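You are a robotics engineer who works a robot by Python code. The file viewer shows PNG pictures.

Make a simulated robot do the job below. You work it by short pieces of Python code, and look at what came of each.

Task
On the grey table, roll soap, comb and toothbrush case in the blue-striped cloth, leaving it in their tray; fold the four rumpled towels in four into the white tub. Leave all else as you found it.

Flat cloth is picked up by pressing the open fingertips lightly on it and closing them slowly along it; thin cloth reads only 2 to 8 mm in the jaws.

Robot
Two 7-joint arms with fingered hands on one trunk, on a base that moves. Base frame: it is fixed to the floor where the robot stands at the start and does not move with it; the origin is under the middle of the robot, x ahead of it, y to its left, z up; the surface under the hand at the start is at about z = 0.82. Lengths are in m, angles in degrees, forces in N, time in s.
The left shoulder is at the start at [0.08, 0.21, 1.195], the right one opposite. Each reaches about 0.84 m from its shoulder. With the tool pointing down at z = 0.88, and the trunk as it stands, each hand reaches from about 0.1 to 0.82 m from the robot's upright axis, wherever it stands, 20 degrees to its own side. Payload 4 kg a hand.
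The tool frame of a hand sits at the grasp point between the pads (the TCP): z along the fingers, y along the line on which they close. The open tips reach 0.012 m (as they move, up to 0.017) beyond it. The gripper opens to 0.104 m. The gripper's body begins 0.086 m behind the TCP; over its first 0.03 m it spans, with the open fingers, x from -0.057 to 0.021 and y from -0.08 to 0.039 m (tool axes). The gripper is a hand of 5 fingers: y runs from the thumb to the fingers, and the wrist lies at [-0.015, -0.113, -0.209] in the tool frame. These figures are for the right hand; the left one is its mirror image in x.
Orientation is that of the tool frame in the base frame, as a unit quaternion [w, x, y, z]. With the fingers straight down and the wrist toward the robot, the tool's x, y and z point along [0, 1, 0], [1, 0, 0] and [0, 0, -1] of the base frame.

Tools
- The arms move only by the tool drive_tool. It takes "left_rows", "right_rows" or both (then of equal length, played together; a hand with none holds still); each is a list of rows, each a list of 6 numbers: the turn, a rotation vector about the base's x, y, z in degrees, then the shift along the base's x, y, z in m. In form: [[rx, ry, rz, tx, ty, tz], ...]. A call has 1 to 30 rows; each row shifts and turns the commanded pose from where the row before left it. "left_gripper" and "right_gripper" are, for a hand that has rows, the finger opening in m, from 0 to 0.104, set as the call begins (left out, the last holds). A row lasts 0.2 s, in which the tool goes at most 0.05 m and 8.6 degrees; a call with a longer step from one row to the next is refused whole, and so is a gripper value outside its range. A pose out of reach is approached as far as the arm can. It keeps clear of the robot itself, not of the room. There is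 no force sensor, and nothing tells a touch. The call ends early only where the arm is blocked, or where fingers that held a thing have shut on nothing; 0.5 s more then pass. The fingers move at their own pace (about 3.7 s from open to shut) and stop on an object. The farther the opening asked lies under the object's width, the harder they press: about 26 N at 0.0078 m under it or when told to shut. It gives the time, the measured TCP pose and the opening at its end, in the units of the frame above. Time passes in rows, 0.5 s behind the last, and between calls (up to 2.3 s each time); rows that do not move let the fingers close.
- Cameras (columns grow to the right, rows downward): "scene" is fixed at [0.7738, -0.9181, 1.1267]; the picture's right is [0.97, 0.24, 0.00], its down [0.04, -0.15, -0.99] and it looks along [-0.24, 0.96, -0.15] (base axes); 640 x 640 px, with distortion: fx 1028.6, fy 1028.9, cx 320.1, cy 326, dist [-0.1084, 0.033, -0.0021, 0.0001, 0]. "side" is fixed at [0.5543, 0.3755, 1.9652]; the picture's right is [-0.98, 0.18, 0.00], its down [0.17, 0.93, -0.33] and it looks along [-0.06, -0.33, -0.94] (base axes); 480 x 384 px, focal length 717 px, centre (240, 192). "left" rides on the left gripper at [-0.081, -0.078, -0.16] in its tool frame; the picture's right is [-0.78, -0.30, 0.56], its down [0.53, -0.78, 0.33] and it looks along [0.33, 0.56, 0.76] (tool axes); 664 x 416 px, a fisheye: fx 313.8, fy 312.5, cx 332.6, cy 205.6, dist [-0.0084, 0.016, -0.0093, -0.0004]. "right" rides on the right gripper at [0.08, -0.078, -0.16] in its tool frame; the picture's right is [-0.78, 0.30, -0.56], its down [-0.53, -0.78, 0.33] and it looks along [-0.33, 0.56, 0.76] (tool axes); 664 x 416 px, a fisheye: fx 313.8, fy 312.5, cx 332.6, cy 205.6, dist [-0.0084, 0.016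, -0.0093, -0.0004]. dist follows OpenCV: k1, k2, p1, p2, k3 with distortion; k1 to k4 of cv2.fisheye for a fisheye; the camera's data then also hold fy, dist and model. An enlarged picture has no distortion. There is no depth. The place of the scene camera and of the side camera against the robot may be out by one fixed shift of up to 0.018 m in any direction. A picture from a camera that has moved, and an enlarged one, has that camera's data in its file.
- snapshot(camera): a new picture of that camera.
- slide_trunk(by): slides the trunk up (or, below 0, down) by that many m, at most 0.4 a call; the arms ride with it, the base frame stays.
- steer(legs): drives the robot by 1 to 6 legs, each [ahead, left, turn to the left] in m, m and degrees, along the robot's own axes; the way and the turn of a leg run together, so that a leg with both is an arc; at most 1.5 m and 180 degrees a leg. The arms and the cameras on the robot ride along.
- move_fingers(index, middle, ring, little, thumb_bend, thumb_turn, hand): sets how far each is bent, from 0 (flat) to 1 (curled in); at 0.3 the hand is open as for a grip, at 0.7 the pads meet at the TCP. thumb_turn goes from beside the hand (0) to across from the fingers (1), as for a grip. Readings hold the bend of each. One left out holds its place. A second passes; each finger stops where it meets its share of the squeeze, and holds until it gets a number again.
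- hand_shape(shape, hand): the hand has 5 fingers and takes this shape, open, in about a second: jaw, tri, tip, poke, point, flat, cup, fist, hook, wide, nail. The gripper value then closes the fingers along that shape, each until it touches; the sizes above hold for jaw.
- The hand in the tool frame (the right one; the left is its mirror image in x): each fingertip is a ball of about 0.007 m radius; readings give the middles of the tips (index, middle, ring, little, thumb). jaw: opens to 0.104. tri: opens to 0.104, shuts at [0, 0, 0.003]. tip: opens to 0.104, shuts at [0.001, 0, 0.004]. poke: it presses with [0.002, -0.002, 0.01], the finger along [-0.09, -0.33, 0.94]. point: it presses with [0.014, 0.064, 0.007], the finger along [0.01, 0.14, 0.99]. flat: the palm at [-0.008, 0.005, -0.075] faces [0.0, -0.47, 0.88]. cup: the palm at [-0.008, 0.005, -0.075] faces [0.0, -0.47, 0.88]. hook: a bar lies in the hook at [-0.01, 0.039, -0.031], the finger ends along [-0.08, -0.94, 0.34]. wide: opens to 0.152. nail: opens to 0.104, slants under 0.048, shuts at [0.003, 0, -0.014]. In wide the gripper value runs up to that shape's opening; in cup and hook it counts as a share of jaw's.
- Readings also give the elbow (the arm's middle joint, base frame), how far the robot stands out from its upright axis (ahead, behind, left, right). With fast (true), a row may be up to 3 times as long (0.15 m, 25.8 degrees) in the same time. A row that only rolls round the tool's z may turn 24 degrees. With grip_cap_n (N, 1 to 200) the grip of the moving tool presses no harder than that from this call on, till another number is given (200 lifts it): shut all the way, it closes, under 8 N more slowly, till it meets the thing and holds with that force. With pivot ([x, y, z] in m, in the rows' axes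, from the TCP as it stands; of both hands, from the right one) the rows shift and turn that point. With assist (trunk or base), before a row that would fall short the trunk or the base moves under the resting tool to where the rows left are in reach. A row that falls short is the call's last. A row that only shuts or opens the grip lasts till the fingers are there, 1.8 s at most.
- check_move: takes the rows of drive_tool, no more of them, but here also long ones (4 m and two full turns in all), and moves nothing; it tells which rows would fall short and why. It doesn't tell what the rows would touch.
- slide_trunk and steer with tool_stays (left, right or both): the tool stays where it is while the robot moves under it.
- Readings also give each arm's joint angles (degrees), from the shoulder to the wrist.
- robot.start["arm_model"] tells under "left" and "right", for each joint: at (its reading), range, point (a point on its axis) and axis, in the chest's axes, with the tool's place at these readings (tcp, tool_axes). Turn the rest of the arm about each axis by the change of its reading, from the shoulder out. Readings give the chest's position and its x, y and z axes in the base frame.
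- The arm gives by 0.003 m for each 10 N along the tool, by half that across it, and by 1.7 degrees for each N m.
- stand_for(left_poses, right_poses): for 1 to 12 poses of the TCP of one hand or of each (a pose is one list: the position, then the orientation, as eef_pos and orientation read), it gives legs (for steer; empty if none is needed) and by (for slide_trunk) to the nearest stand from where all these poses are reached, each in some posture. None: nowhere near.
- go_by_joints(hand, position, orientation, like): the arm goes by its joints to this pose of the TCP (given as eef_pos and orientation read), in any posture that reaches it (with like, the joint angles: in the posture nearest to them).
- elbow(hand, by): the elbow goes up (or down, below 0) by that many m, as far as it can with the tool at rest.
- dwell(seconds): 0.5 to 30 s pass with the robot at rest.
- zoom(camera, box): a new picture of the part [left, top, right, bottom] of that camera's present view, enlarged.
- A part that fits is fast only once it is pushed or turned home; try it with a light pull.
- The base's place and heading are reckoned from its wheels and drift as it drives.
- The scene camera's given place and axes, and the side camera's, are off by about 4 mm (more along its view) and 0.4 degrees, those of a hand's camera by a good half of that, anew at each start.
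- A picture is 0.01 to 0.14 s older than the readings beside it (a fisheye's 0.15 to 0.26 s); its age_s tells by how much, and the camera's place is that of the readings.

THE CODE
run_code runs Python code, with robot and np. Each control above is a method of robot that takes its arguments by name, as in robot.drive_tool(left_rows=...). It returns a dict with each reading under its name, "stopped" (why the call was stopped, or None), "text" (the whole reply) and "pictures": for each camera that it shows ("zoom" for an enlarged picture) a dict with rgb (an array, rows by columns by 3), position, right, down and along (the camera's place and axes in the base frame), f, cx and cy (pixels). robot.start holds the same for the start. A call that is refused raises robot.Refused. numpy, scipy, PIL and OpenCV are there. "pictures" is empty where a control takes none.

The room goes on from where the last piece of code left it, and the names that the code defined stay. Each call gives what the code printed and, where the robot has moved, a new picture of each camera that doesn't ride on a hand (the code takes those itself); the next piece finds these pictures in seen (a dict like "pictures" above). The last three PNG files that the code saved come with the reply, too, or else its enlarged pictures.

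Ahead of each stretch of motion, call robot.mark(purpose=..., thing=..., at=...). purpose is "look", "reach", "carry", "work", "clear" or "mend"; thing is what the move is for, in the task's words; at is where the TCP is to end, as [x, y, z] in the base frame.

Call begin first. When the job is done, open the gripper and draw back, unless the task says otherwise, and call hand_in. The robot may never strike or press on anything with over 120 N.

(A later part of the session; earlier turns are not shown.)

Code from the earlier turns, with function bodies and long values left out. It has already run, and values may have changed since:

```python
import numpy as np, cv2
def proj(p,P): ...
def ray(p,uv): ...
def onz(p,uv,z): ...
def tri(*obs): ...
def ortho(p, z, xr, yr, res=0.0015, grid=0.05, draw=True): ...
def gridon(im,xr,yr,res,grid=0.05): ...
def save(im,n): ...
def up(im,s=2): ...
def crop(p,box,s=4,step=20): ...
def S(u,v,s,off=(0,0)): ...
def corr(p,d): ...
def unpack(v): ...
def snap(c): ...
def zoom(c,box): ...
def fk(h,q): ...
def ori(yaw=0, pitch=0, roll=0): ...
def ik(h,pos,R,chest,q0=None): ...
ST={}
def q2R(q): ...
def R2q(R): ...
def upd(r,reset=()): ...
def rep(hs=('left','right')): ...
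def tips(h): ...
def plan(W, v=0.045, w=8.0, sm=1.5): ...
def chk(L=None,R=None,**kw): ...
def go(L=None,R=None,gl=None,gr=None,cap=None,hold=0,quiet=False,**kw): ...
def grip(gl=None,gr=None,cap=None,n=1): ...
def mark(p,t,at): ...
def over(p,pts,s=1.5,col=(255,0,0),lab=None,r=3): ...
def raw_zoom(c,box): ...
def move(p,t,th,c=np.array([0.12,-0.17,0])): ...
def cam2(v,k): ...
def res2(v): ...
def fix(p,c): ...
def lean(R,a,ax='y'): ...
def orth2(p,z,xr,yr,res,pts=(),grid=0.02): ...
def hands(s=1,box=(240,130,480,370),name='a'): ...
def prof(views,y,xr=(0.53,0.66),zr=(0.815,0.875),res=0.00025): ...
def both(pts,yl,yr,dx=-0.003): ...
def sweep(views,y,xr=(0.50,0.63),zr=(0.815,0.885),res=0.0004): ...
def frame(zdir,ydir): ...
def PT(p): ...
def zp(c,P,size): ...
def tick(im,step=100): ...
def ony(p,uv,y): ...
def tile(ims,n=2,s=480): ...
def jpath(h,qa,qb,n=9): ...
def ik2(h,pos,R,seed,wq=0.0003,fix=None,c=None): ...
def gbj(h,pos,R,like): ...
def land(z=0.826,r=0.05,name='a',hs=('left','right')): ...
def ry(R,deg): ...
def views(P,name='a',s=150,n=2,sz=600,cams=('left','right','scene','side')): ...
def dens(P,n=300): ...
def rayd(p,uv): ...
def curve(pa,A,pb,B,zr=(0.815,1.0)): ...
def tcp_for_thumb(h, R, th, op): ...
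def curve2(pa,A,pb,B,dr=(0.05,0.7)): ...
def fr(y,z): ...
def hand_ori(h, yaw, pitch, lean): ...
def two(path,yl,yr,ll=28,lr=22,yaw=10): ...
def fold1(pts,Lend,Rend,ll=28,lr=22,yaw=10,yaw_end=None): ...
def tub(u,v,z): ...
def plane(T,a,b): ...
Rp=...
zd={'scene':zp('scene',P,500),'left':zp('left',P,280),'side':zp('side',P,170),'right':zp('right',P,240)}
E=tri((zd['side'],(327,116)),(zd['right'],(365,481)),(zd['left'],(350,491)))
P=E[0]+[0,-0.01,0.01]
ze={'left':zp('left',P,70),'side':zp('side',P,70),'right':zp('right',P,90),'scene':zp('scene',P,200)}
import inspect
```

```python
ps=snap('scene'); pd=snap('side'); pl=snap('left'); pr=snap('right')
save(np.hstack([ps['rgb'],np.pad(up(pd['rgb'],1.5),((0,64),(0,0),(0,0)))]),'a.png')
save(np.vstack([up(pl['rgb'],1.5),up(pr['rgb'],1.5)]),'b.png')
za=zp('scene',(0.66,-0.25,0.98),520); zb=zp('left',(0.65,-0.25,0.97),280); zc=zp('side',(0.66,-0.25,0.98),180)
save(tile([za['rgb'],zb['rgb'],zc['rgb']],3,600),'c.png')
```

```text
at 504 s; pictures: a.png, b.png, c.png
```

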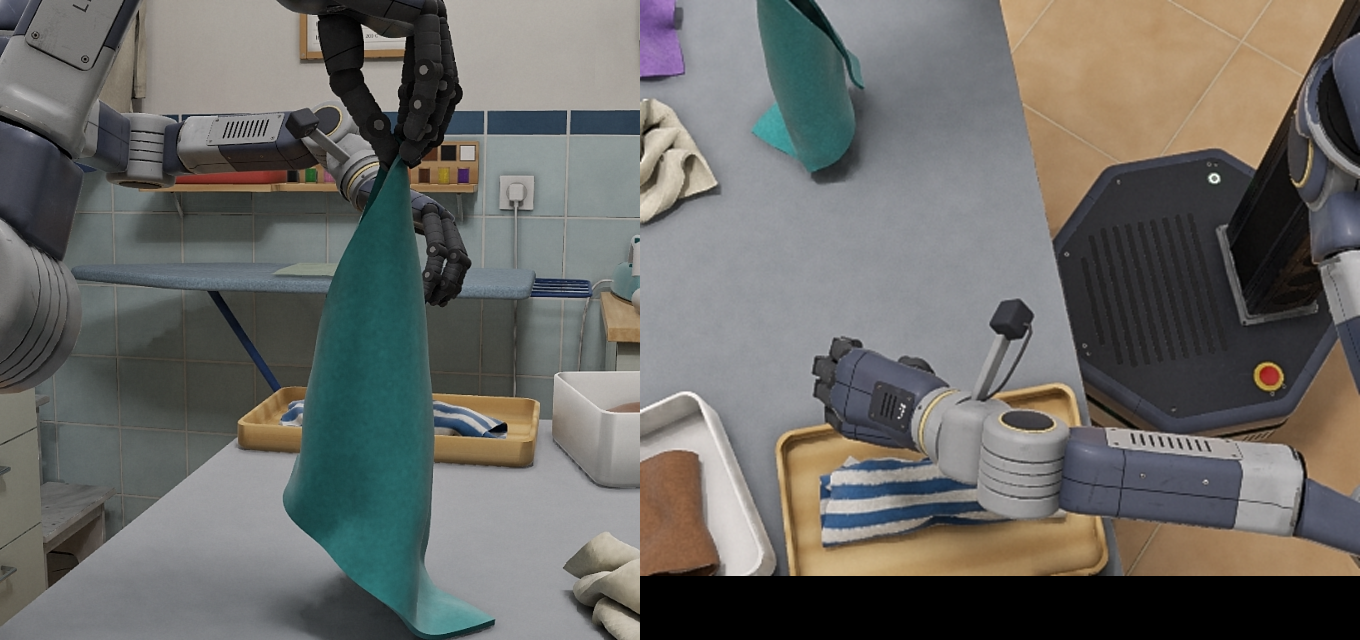

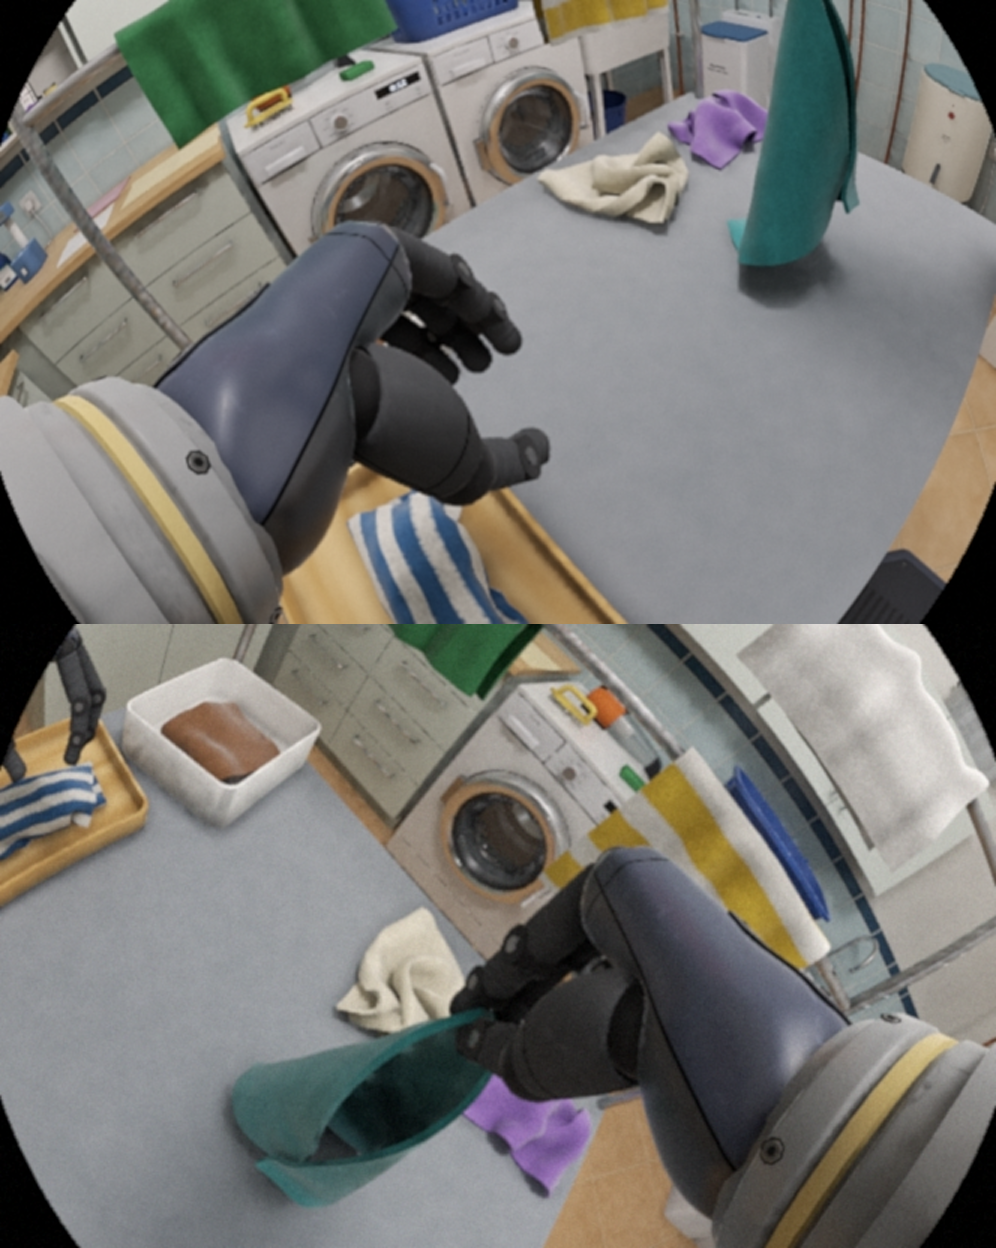

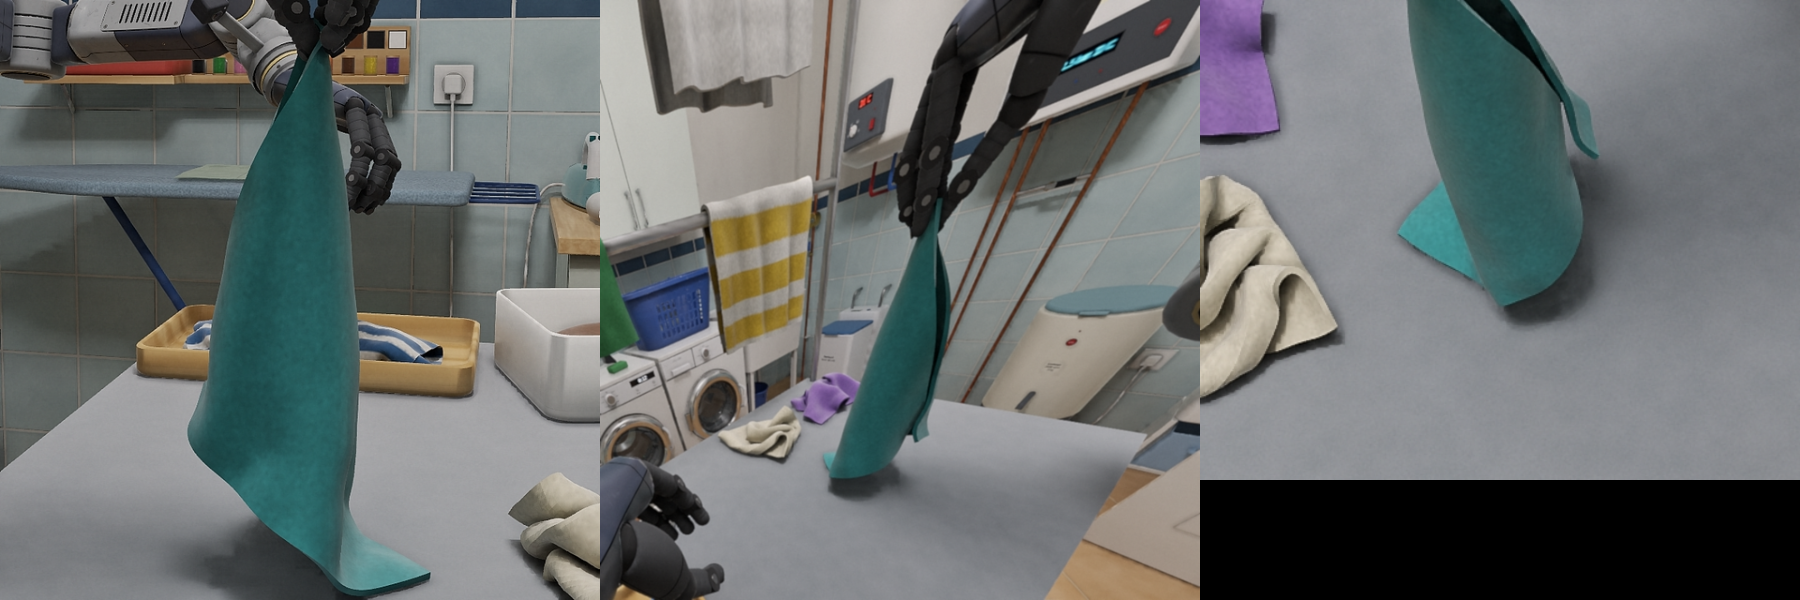

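```python
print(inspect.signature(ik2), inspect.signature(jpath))
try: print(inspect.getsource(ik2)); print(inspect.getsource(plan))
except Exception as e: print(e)
print([ (j['range']) for j in robot.start['arm_model']['right']['joints']] if 'joints' in robot.start['arm_model']['right'] else robot.start['arm_model']['right'])
for lean in (15,30,45):
  for yaw in (-50,-70):
    W=[((0.668,-0.23,1.133),hand_ori('right',(20+yaw)/2,8,lean/2)),((0.66,-0.19,1.12),hand_ori('right',yaw,5,lean)),((0.645,-0.14,1.085),hand_ori('right',yaw,5,lean))]
    print(lean,yaw); chk(R=W,v=0.02,w=7)
```

```text
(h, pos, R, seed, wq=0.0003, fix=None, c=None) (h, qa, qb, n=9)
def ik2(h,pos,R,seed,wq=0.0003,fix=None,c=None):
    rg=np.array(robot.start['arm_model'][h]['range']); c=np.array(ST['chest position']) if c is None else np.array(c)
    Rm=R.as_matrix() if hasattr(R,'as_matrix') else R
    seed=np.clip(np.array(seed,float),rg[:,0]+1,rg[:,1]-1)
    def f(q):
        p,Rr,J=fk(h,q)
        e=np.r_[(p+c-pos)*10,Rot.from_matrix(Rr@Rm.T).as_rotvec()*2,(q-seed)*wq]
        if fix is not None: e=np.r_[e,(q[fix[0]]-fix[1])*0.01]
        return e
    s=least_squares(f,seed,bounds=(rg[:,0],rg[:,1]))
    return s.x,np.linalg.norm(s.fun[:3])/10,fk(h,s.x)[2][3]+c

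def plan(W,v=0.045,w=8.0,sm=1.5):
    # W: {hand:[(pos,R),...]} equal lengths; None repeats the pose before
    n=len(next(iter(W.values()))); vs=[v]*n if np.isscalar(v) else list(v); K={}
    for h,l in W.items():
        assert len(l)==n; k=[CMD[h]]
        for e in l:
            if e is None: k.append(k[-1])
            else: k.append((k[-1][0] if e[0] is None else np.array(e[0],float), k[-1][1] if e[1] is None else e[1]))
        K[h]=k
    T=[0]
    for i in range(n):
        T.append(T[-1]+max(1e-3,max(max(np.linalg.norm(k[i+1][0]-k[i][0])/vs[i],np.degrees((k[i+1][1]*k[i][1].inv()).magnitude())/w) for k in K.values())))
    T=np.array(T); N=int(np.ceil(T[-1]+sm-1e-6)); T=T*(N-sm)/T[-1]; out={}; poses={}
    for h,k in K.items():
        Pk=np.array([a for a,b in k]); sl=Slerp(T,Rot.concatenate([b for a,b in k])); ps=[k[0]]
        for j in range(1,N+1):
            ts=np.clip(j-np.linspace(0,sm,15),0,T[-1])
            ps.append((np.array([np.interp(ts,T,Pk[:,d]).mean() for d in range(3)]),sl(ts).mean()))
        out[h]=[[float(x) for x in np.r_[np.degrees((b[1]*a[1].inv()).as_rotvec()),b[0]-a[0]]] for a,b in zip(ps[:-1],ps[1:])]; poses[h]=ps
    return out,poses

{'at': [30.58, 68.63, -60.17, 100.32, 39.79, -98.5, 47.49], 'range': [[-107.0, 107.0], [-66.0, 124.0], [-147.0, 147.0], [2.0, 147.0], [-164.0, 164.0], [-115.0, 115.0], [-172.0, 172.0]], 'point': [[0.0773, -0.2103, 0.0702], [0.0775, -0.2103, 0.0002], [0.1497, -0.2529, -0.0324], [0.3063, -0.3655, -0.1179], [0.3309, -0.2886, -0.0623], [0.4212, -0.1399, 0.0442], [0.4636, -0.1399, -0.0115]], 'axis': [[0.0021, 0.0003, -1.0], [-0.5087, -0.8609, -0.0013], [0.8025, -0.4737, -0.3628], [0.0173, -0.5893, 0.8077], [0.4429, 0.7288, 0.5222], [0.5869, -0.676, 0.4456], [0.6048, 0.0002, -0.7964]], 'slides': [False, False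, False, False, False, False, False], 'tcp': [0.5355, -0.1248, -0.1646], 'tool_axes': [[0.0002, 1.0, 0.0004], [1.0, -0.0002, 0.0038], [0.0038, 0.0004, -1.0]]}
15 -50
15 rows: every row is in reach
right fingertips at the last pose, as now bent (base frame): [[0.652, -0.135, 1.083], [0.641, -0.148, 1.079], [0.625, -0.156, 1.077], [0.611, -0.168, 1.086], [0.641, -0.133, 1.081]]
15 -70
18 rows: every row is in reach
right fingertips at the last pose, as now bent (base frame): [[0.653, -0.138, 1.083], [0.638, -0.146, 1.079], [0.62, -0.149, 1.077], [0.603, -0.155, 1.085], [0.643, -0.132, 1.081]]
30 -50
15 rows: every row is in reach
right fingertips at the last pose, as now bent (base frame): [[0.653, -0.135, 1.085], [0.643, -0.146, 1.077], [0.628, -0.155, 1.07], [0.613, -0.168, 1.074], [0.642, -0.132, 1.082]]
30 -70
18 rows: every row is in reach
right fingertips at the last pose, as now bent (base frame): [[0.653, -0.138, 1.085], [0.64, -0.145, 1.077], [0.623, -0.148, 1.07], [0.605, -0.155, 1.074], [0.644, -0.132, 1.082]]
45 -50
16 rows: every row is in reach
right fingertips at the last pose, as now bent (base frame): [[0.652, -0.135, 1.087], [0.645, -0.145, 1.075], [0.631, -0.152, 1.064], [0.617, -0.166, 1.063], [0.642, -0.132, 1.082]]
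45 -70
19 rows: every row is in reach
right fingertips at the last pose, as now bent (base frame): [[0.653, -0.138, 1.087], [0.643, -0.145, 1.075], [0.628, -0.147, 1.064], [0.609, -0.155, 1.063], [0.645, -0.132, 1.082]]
at 504 s; pictures: scene, side
```

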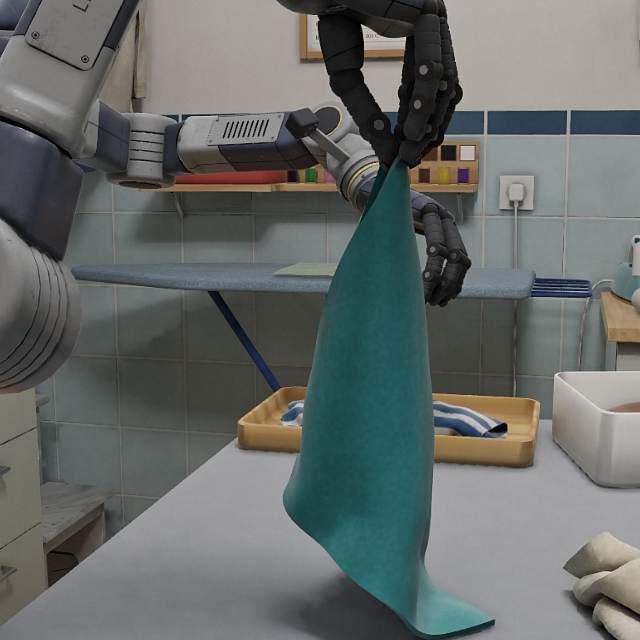

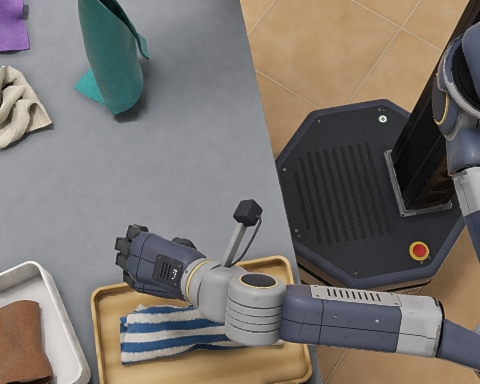

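```python
mark('work','teal towel',(0.648,-0.165,1.10))
W=[((0.668,-0.235,1.133),hand_ori('right',-20,8,10)),((0.66,-0.205,1.122),hand_ori('right',-60,5,20)),((0.648,-0.165,1.10),hand_ori('right',-60,5,20))]
go(R=W,v=0.015,w=6,hold=3)
def look3(P,n='c.png',s=(520,300,200)):
    za=zp('scene',P,s[0]); zb=zp('left',P,s[1]); zc=zp('side',P,s[2]); zd=zp('right',P,s[1])
    save(tile([za['rgb'],zb['rgb'],zc['rgb'],zd['rgb']],2,700),n); return za,zb,zc,zd
Z=look3((0.65,-0.17,0.95))
```

```text
right [ 0.6482 -0.1636  1.1001] err mm [0.2 1.4 0.1] deg [-0.3  0.2 -0.3] open 0.0 q [0, 107, -92, 82, 65, -112, 140] elb [0.485, -0.395, 1.284]
at 509 s; pictures: scene, side, c.png
```

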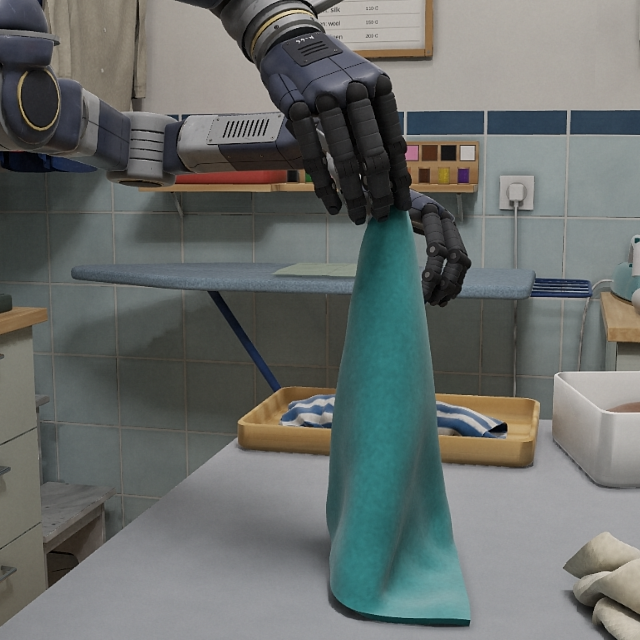

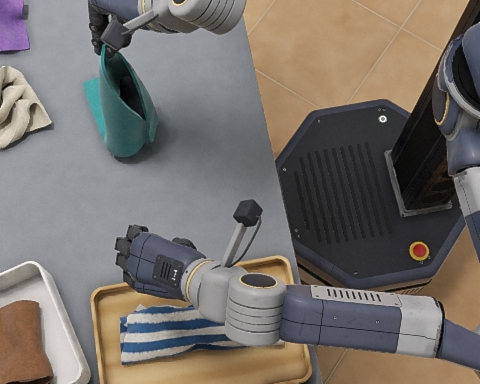

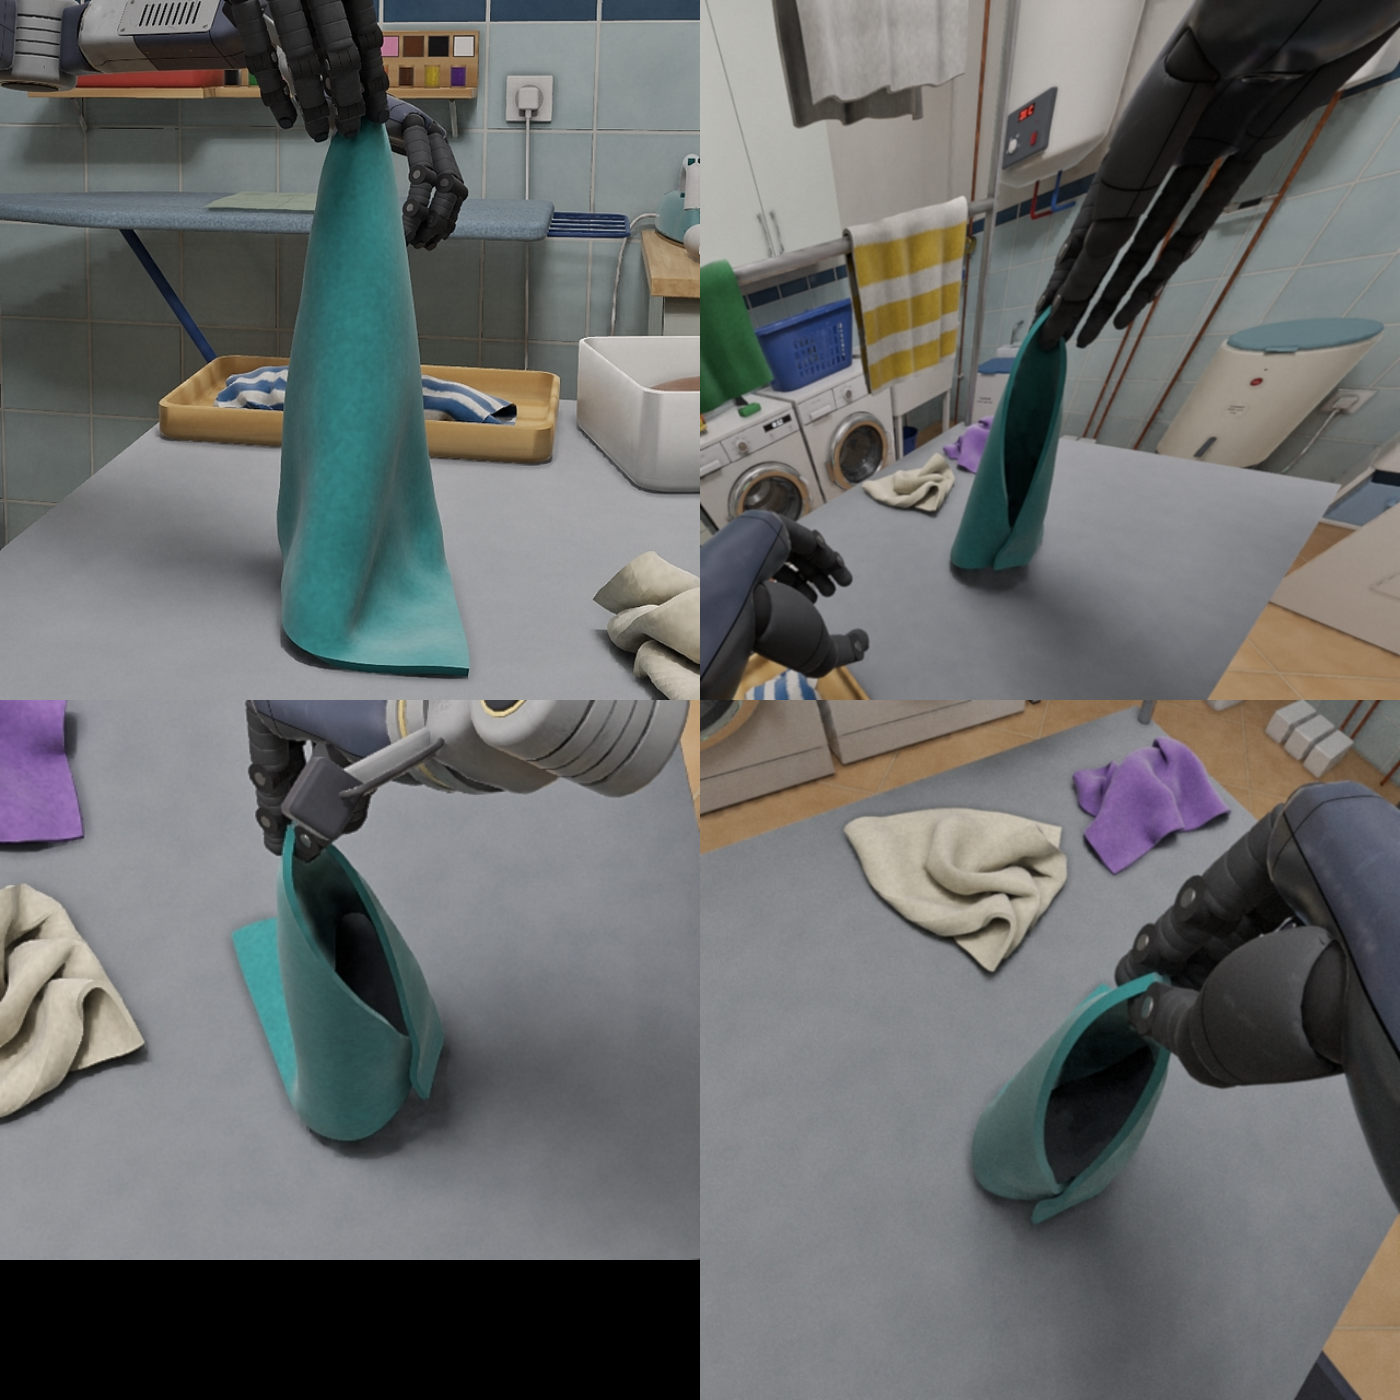

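```python
Z=look3((0.62,-0.14,0.89),s=(250,100,90))
```

```text
at 509 s; pictures: c.png
```

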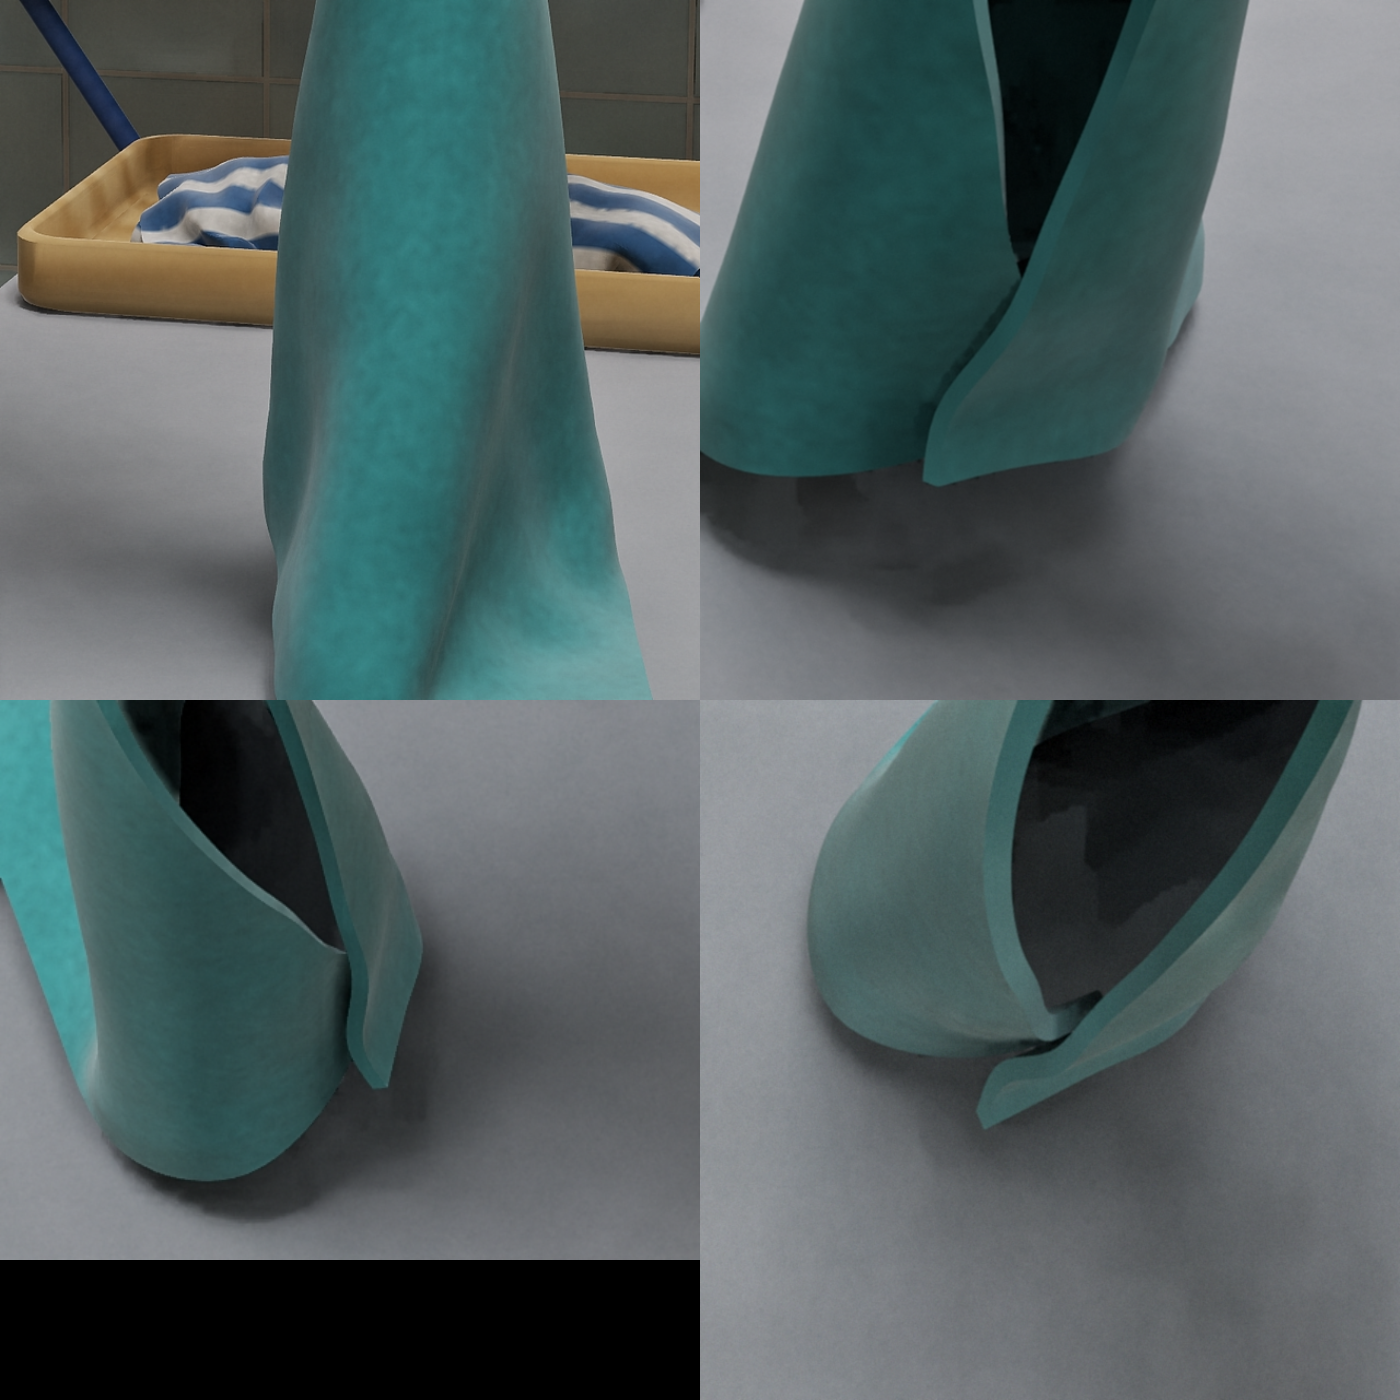

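```python
za,zb,zc,zd=Z
def T3(Z,**k):
    off={'a':(0,0),'b':(700,0),'c':(0,700),'d':(700,700)}; obs=[]
    for n,uv in k.items():
        p=Z['abcd'.index(n)]; s=p['rgb'].shape[1]/700
        obs.append((p,((uv[0]-off[n][0])*s,(uv[1]-off[n][1])*s)))
    r=tri(*obs); print(np.round(r[0],4),np.round(r[1],4)); return r[0]
print([z['rgb'].shape for z in Z])
E=T3(Z,b=(931,484),c=(381,1087),d=(982,1122))
Ec=T3(Z,b=(1027,280),c=(350,950),d=(1070,1040))
El=T3(Z,b=(1120,450),c=(421,955),d=(1160,1050))
def PT(Z,n,uv):
    off={'a':(0,0),'b':(700,0),'c':(0,700),'d':(700,700)}; p=Z['abcd'.index(n)]; s=p['rgb'].shape[1]/700
    return p,((uv[0]-off[n][0])*s,(uv[1]-off[n][1])*s)
A=[PT(Z,'c',u)[1] for u in [(110,1140),(160,1172),(210,1180),(270,1160),(320,1115),(342,1085)]]
B=[PT(Z,'b',u)[1] for u in [(700,455),(740,470),(790,475),(850,471),(920,460)]]
curve2(zc,A,zb,B,(0.9,1.4))
```

```text
[(640, 640, 3), (664, 664, 3), (384, 480, 3), (664, 664, 3)]
[ 0.6171 -0.1141  0.8732] [0.001  0.0018 0.0011]
[ 0.6171 -0.1299  0.9241] [0.001  0.0022 0.0016]
[ 0.6002 -0.1539  0.8657] [0.0031 0.0024 0.0024]
(75.42857142857143, 301.7142857142857) [ 0.7006 -0.1528  0.7856] 0.3
(109.71428571428572, 323.65714285714284) [ 0.684  -0.1251  0.821 ] 4.3
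(144.0, 329.14285714285717) [ 0.6686 -0.1108  0.843 ] 0.3
(185.14285714285714, 315.42857142857144) [ 0.6511 -0.1095  0.8526] 0.3
(219.42857142857144, 284.57142857142856) [ 0.6356 -0.117   0.8594] 0.2
(234.5142857142857, 264.0) [ 0.6284 -0.1232  0.8625] 0.4
at 509 s; pictures: none, as the robot has not moved
```

```python
RL=hand_ori('left',20,0,68)
G=np.array([0.6114,-0.132,0.8845])-RL.apply([0,0.005,0.002])
pre=G-RL.apply([0,0,0.055])
print(G,pre,RL.apply(np.eye(3)).round(2))
W=[((0.625,0.0,0.96),hand_ori('left',20,6,50)),(pre,RL)]
chk(L=W+[(G,RL)],v=0.03,w=7)
print(ik2('left',G,RL,ST['left_joint angles']))
```

```text
[ 0.60733577 -0.12854736  0.88524921] [ 0.62477712 -0.08062763  0.90585258] [[ 0.13  0.35 -0.93]
 [ 0.94 -0.34  0.  ]
 [-0.32 -0.87 -0.37]]
11 rows: every row is in reach
left fingertips at the last pose, as now bent (base frame): [[0.628, -0.144, 0.889], [0.631, -0.138, 0.874], [0.635, -0.129, 0.86], [0.642, -0.113, 0.85], [0.583, -0.124, 0.884]]
(array([ 55.82154879,  48.245163  , -93.26403334,  76.35723511,
       126.11025372, -43.80523443, -11.99133527]), np.float64(1.1095380918231146e-05), array([0.30893752, 0.24142748, 0.99602428]))
at 509 s; pictures: scene, side
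```

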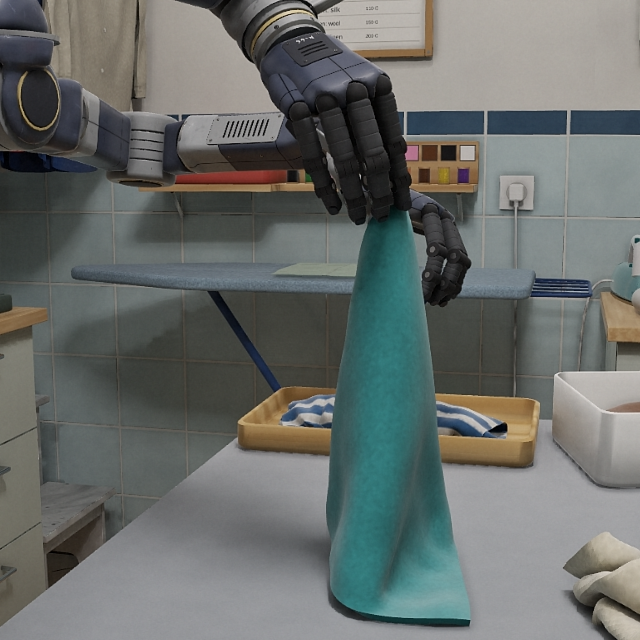

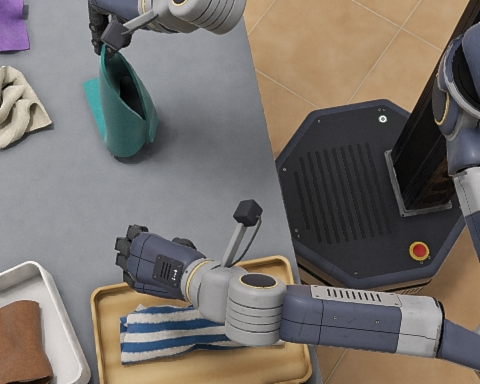

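```python
RL=hand_ori('left',10,0,66)
G=np.array([0.6114,-0.132,0.8845])-RL.apply([0,0.004,0.002])
pre=G-RL.apply([0,0,0.052])
mark('reach','teal towel',G)
go(L=[((0.62,0.0,0.96),hand_ori('left',14,6,48)),(pre,RL)],v=0.03,w=7,gl=0.02)
Z=look3((0.615,-0.115,0.885),s=(250,130,90))
print(tips('left').round(4))
```

```text
left [ 0.6159 -0.0841  0.906 ] err mm [-0.1 -1.4 -0.5] deg [-0.4 -0.  -0.1] open 0.0199 q [67, 52, -98, 86, 122, -36, -4] elb [0.273, 0.27, 1.011]
[[ 0.6319 -0.093   0.9093]
 [ 0.6334 -0.0861  0.8944]
 [ 0.6356 -0.0764  0.8811]
 [ 0.641  -0.0596  0.872 ]
 [ 0.5977 -0.0838  0.9048]]
at 511 s; pictures: scene, side, c.png
```

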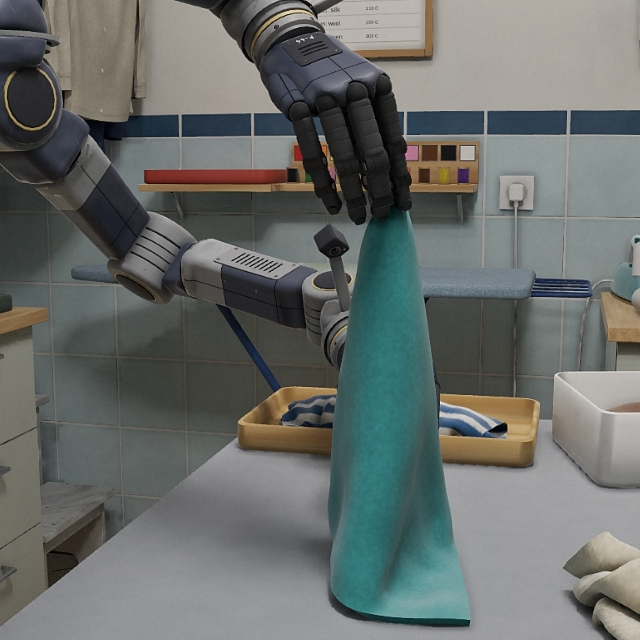

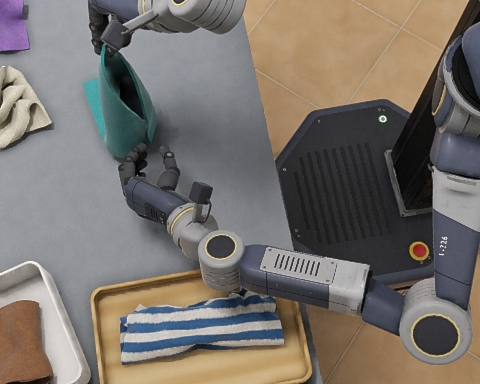

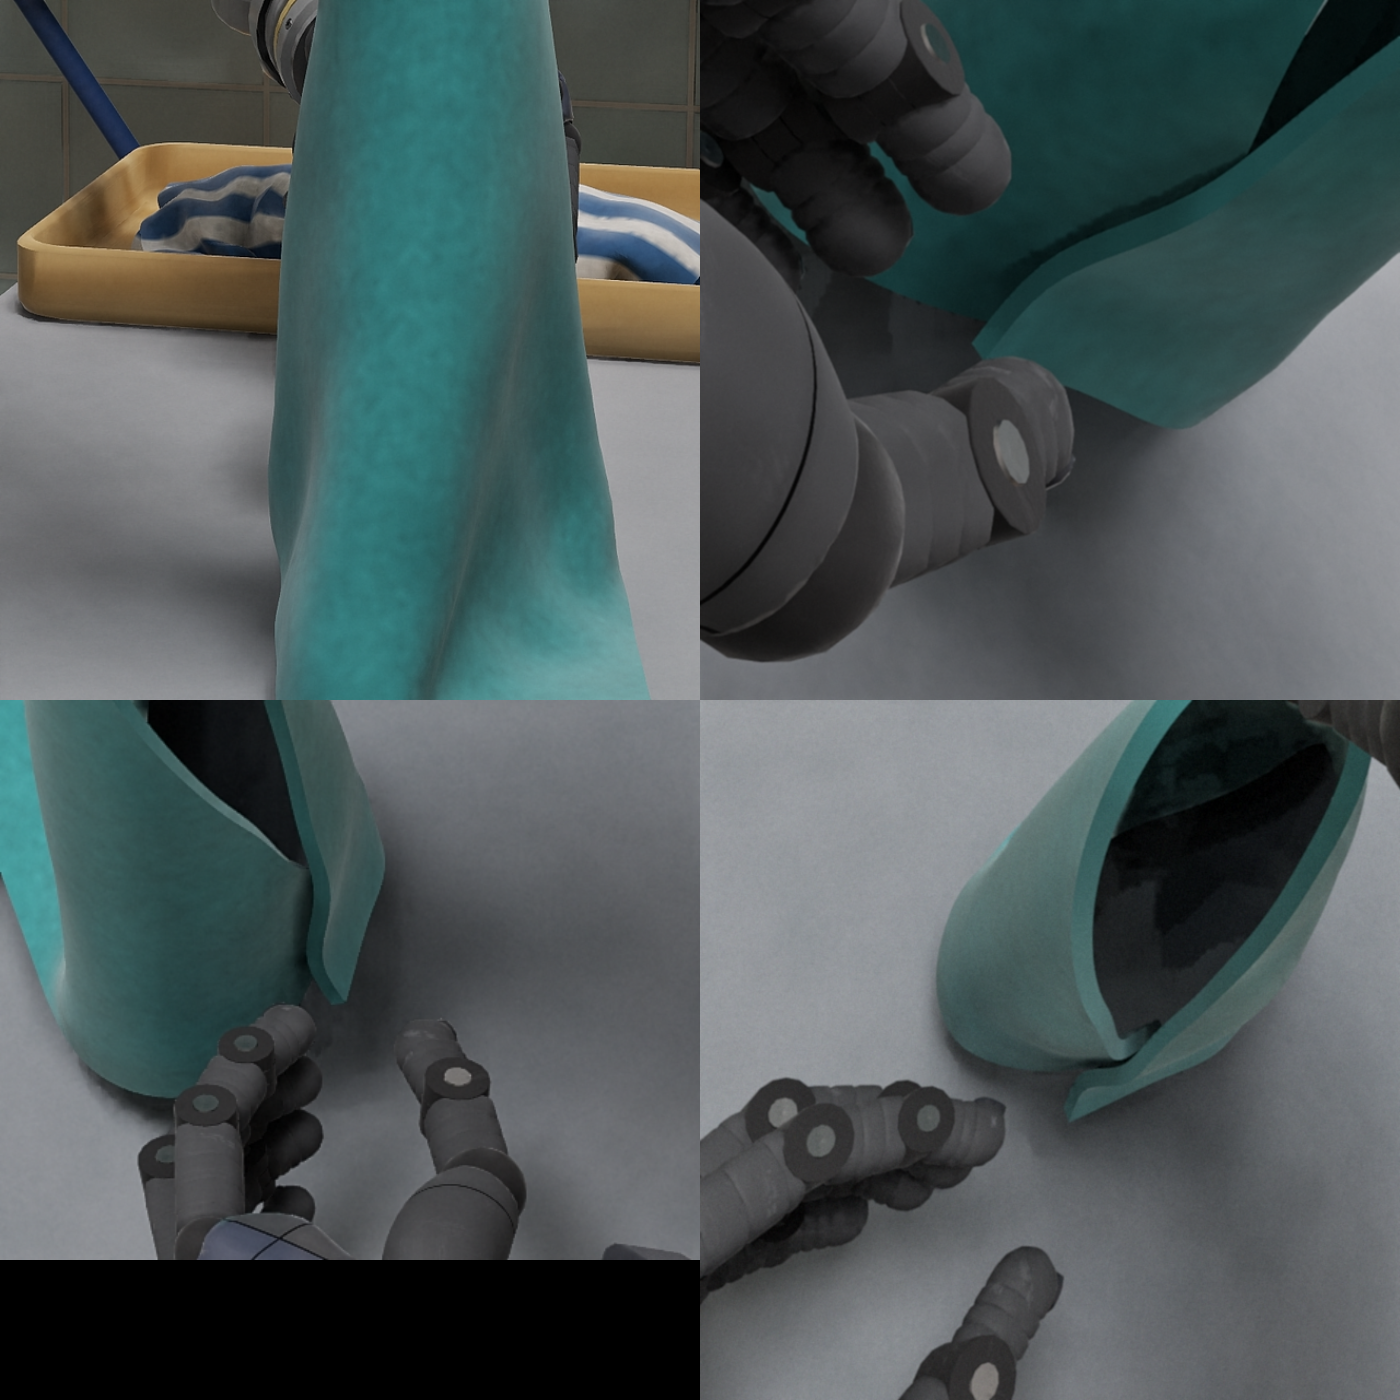

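```python
A=[PT(Z,'b',u)[1] for u in [(980,350),(1010,305),(1050,265),(1100,240),(1170,215),(1230,180)]]
B=[PT(Z,'c',u)[1] for u in [(340,1000),(325,985),(315,960),(318,930),(321,900),(315,870),(305,820),(295,770)]]
curve2(Z[1],A,Z[2],B,(0.15,0.35))
B=[PT(Z,'d',u)[1] for u in [(1070,1115),(1075,1090),(1095,1075),(1125,1068),(1150,1050),(1175,1020),(1230,965)]]
curve2(Z[1],A,Z[3],B,(0.15,0.35))
```

```text
(265.6, 332.0) [ 0.6246 -0.1295  0.8564] 0.1
(294.0571428571429, 289.31428571428575) [ 0.6238 -0.1223  0.875 ] 0.1
(332.0, 251.3714285714286) [ 0.6244 -0.1233  0.8856] 0.1
(379.42857142857144, 227.65714285714287) [ 0.6225 -0.1252  0.8952] 0.1
(445.8285714285715, 203.94285714285715) [ 0.6196 -0.1297  0.9054] 0.2
(502.7428571428572, 170.74285714285716) [ 0.6191 -0.1346  0.9141] 0.1
(265.6, 332.0) [ 0.6234 -0.1263  0.8598] 0.3
(294.0571428571429, 289.31428571428575) [ 0.6237 -0.1221  0.8751] 0.0
(332.0, 251.3714285714286) [ 0.6236 -0.1213  0.8875] 0.2
(379.42857142857144, 227.65714285714287) [ 0.6219 -0.1237  0.8965] 0.1
(445.8285714285715, 203.94285714285715) [ 0.6191 -0.1281  0.9066] 0.3
(502.7428571428572, 170.74285714285716) [ 0.6183 -0.1322  0.9159] 0.0
at 511 s; pictures: none, as the robot has not moved
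```

```python
go(L=[((0.617,-0.112,0.893),RL),((0.613,-0.134,0.885),RL)],v=0.012)
Z=look3((0.615,-0.125,0.885),s=(250,130,90))
```

```text
left [ 0.6137 -0.1357  0.8848] err mm [ 0.7 -1.7 -0.2] deg [-0.4 -0.  -0.1] open 0.0199 q [61, 49, -101, 86, 120, -28, -3] elb [0.293, 0.252, 1.0]
at 513 s; pictures: scene, side, c.png
```

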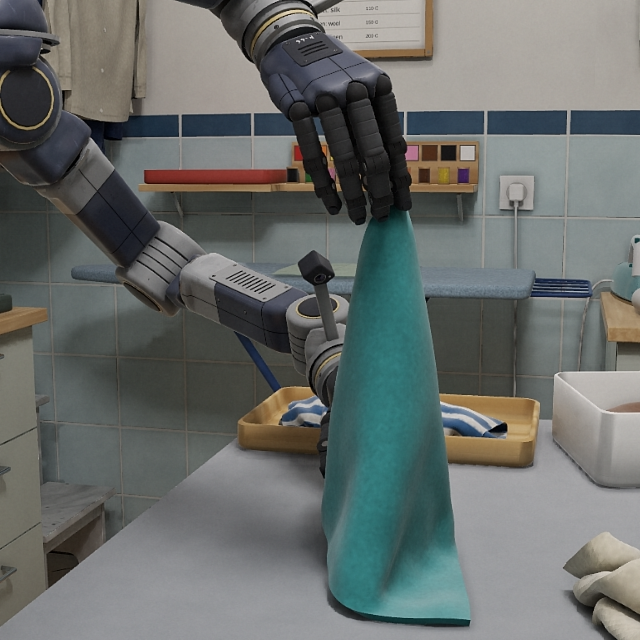

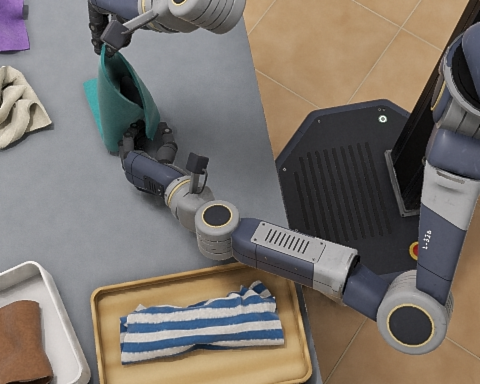

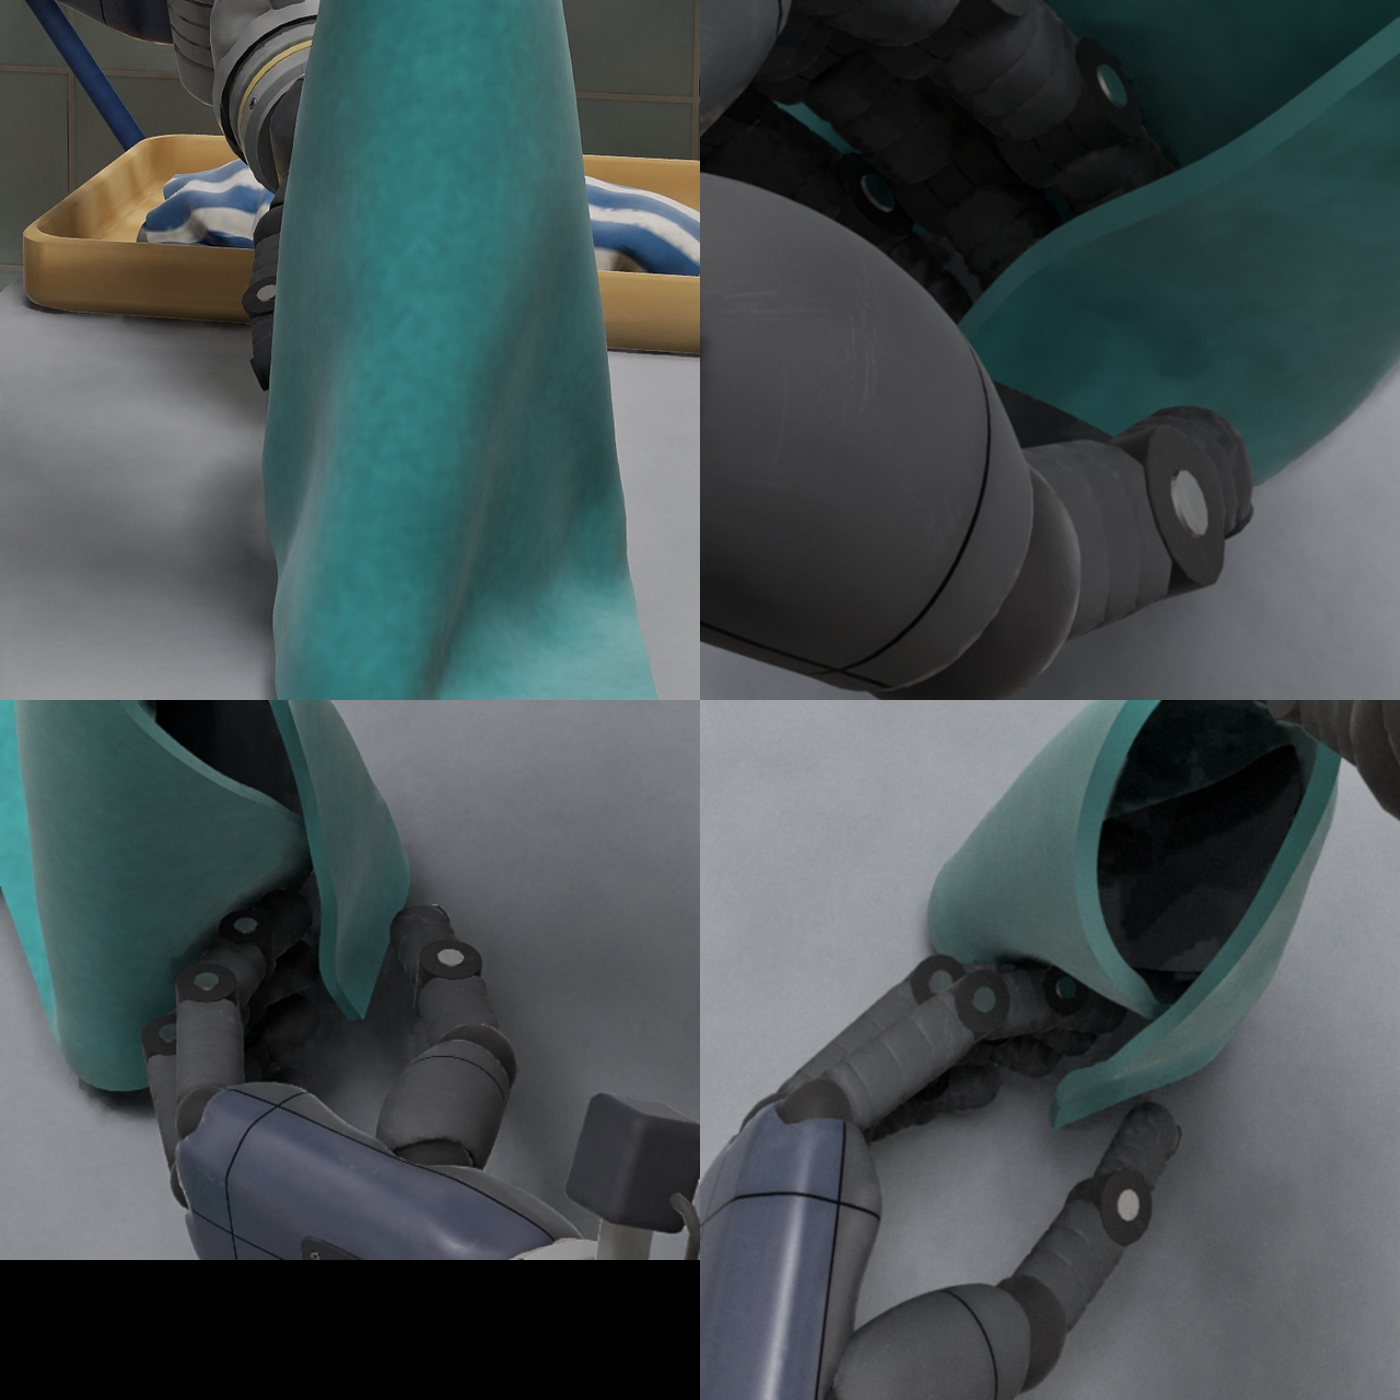

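```python
grip(gl=0.0,cap=22,n=2)
Z=look3((0.615,-0.125,0.885),s=(250,130,90))
# plan spread
for phi in (0,20,30):
    c=np.array([0.63,-0.17]); d=np.array([-np.sin(np.radians(phi)),np.cos(np.radians(phi))])
    Lp=np.r_[c+0.108*d,1.115]; Rp=np.r_[c-0.108*d,1.115]
    print(phi,Lp,Rp)
    for yaw,pitch,lean in [(-60,5,20),(-70,20,30),(-80,30,30),(-90,30,30),(-70,35,30)]:
        q,e,el=ik2('right',Rp,hand_ori('right',yaw,pitch,lean),ST['right_joint angles']); print('  ',yaw,pitch,lean,q.round(),round(e,4),el.round(2))
```

```text
left [ 0.6137 -0.1355  0.885 ] err mm [ 0.7 -1.5  0. ] deg [-0.4 -0.  -0.1] open 0.0 q [61, 49, -101, 86, 120, -28, -3] elb [0.293, 0.252, 1.001]
0 [ 0.63  -0.062  1.115] [ 0.63  -0.278  1.115]
   -60 5 20 [  23.  109.  -84.  101.   67. -110.  136.] 0.0 [ 0.45 -0.51  1.29]
   -70 20 30 [  12.  116. -101.  103.   63. -115.  156.] 0.0 [ 0.46 -0.45  1.33]
   -80 30 30 [  -6.  123. -124.   93.   77. -115.  163.] 0.0 [ 0.45 -0.37  1.37]
   -90 30 30 [ -14.  124. -135.   83.   88. -115.  164.] 0.0 [ 0.44 -0.33  1.37]
   -70 35 30 [  -2.  121. -121.  101.   66. -115.  160.] 0.0 [ 0.45 -0.39  1.36]
20 [ 0.59306182 -0.0685132   1.115     ] [ 0.66693818 -0.2714868   1.115     ]
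   -60 5 20 [  20.  109.  -87.   93.   65. -106.  132.] 0.0 [ 0.46 -0.49  1.29]
   -70 20 30 [  11.  110. -100.   95.   55. -114.  148.] 0.0 [ 0.47 -0.45  1.3 ]
   -80 30 30 [  -5.  118. -122.   85.   69. -115.  156.] 0.0 [ 0.46 -0.37  1.34]
   -90 30 30 [ -13.  119. -133.   74.   81. -115.  158.] 0.0 [ 0.45 -0.33  1.35]
   -70 35 30 [   0.  116. -117.   94.   57. -115.  152.] 0.0 [ 0.47 -0.4   1.33]
30 [ 0.576      -0.07646926  1.115     ] [ 0.684      -0.26353074  1.115     ]
   -60 5 20 [  18.  109.  -89.   88.   64. -104.  130.] 0.0 [ 0.46 -0.48  1.29]
   -70 20 30 [   9.  110. -101.   91.   54. -112.  146.] 0.0 [ 0.47 -0.44  1.3 ]
   -80 30 30 [  -6.  115. -120.   80.   66. -115.  152.] 0.0 [ 0.47 -0.37  1.33]
   -90 30 30 [ -14.  116. -132.   69.   78. -115.  154.] 0.0 [ 0.46 -0.33  1.34]
   -70 35 30 [  -0.  113. -116.   89.   53. -115.  148.] 0.0 [ 0.47 -0.39  1.32]
at 516 s; pictures: scene, side, c.png
```

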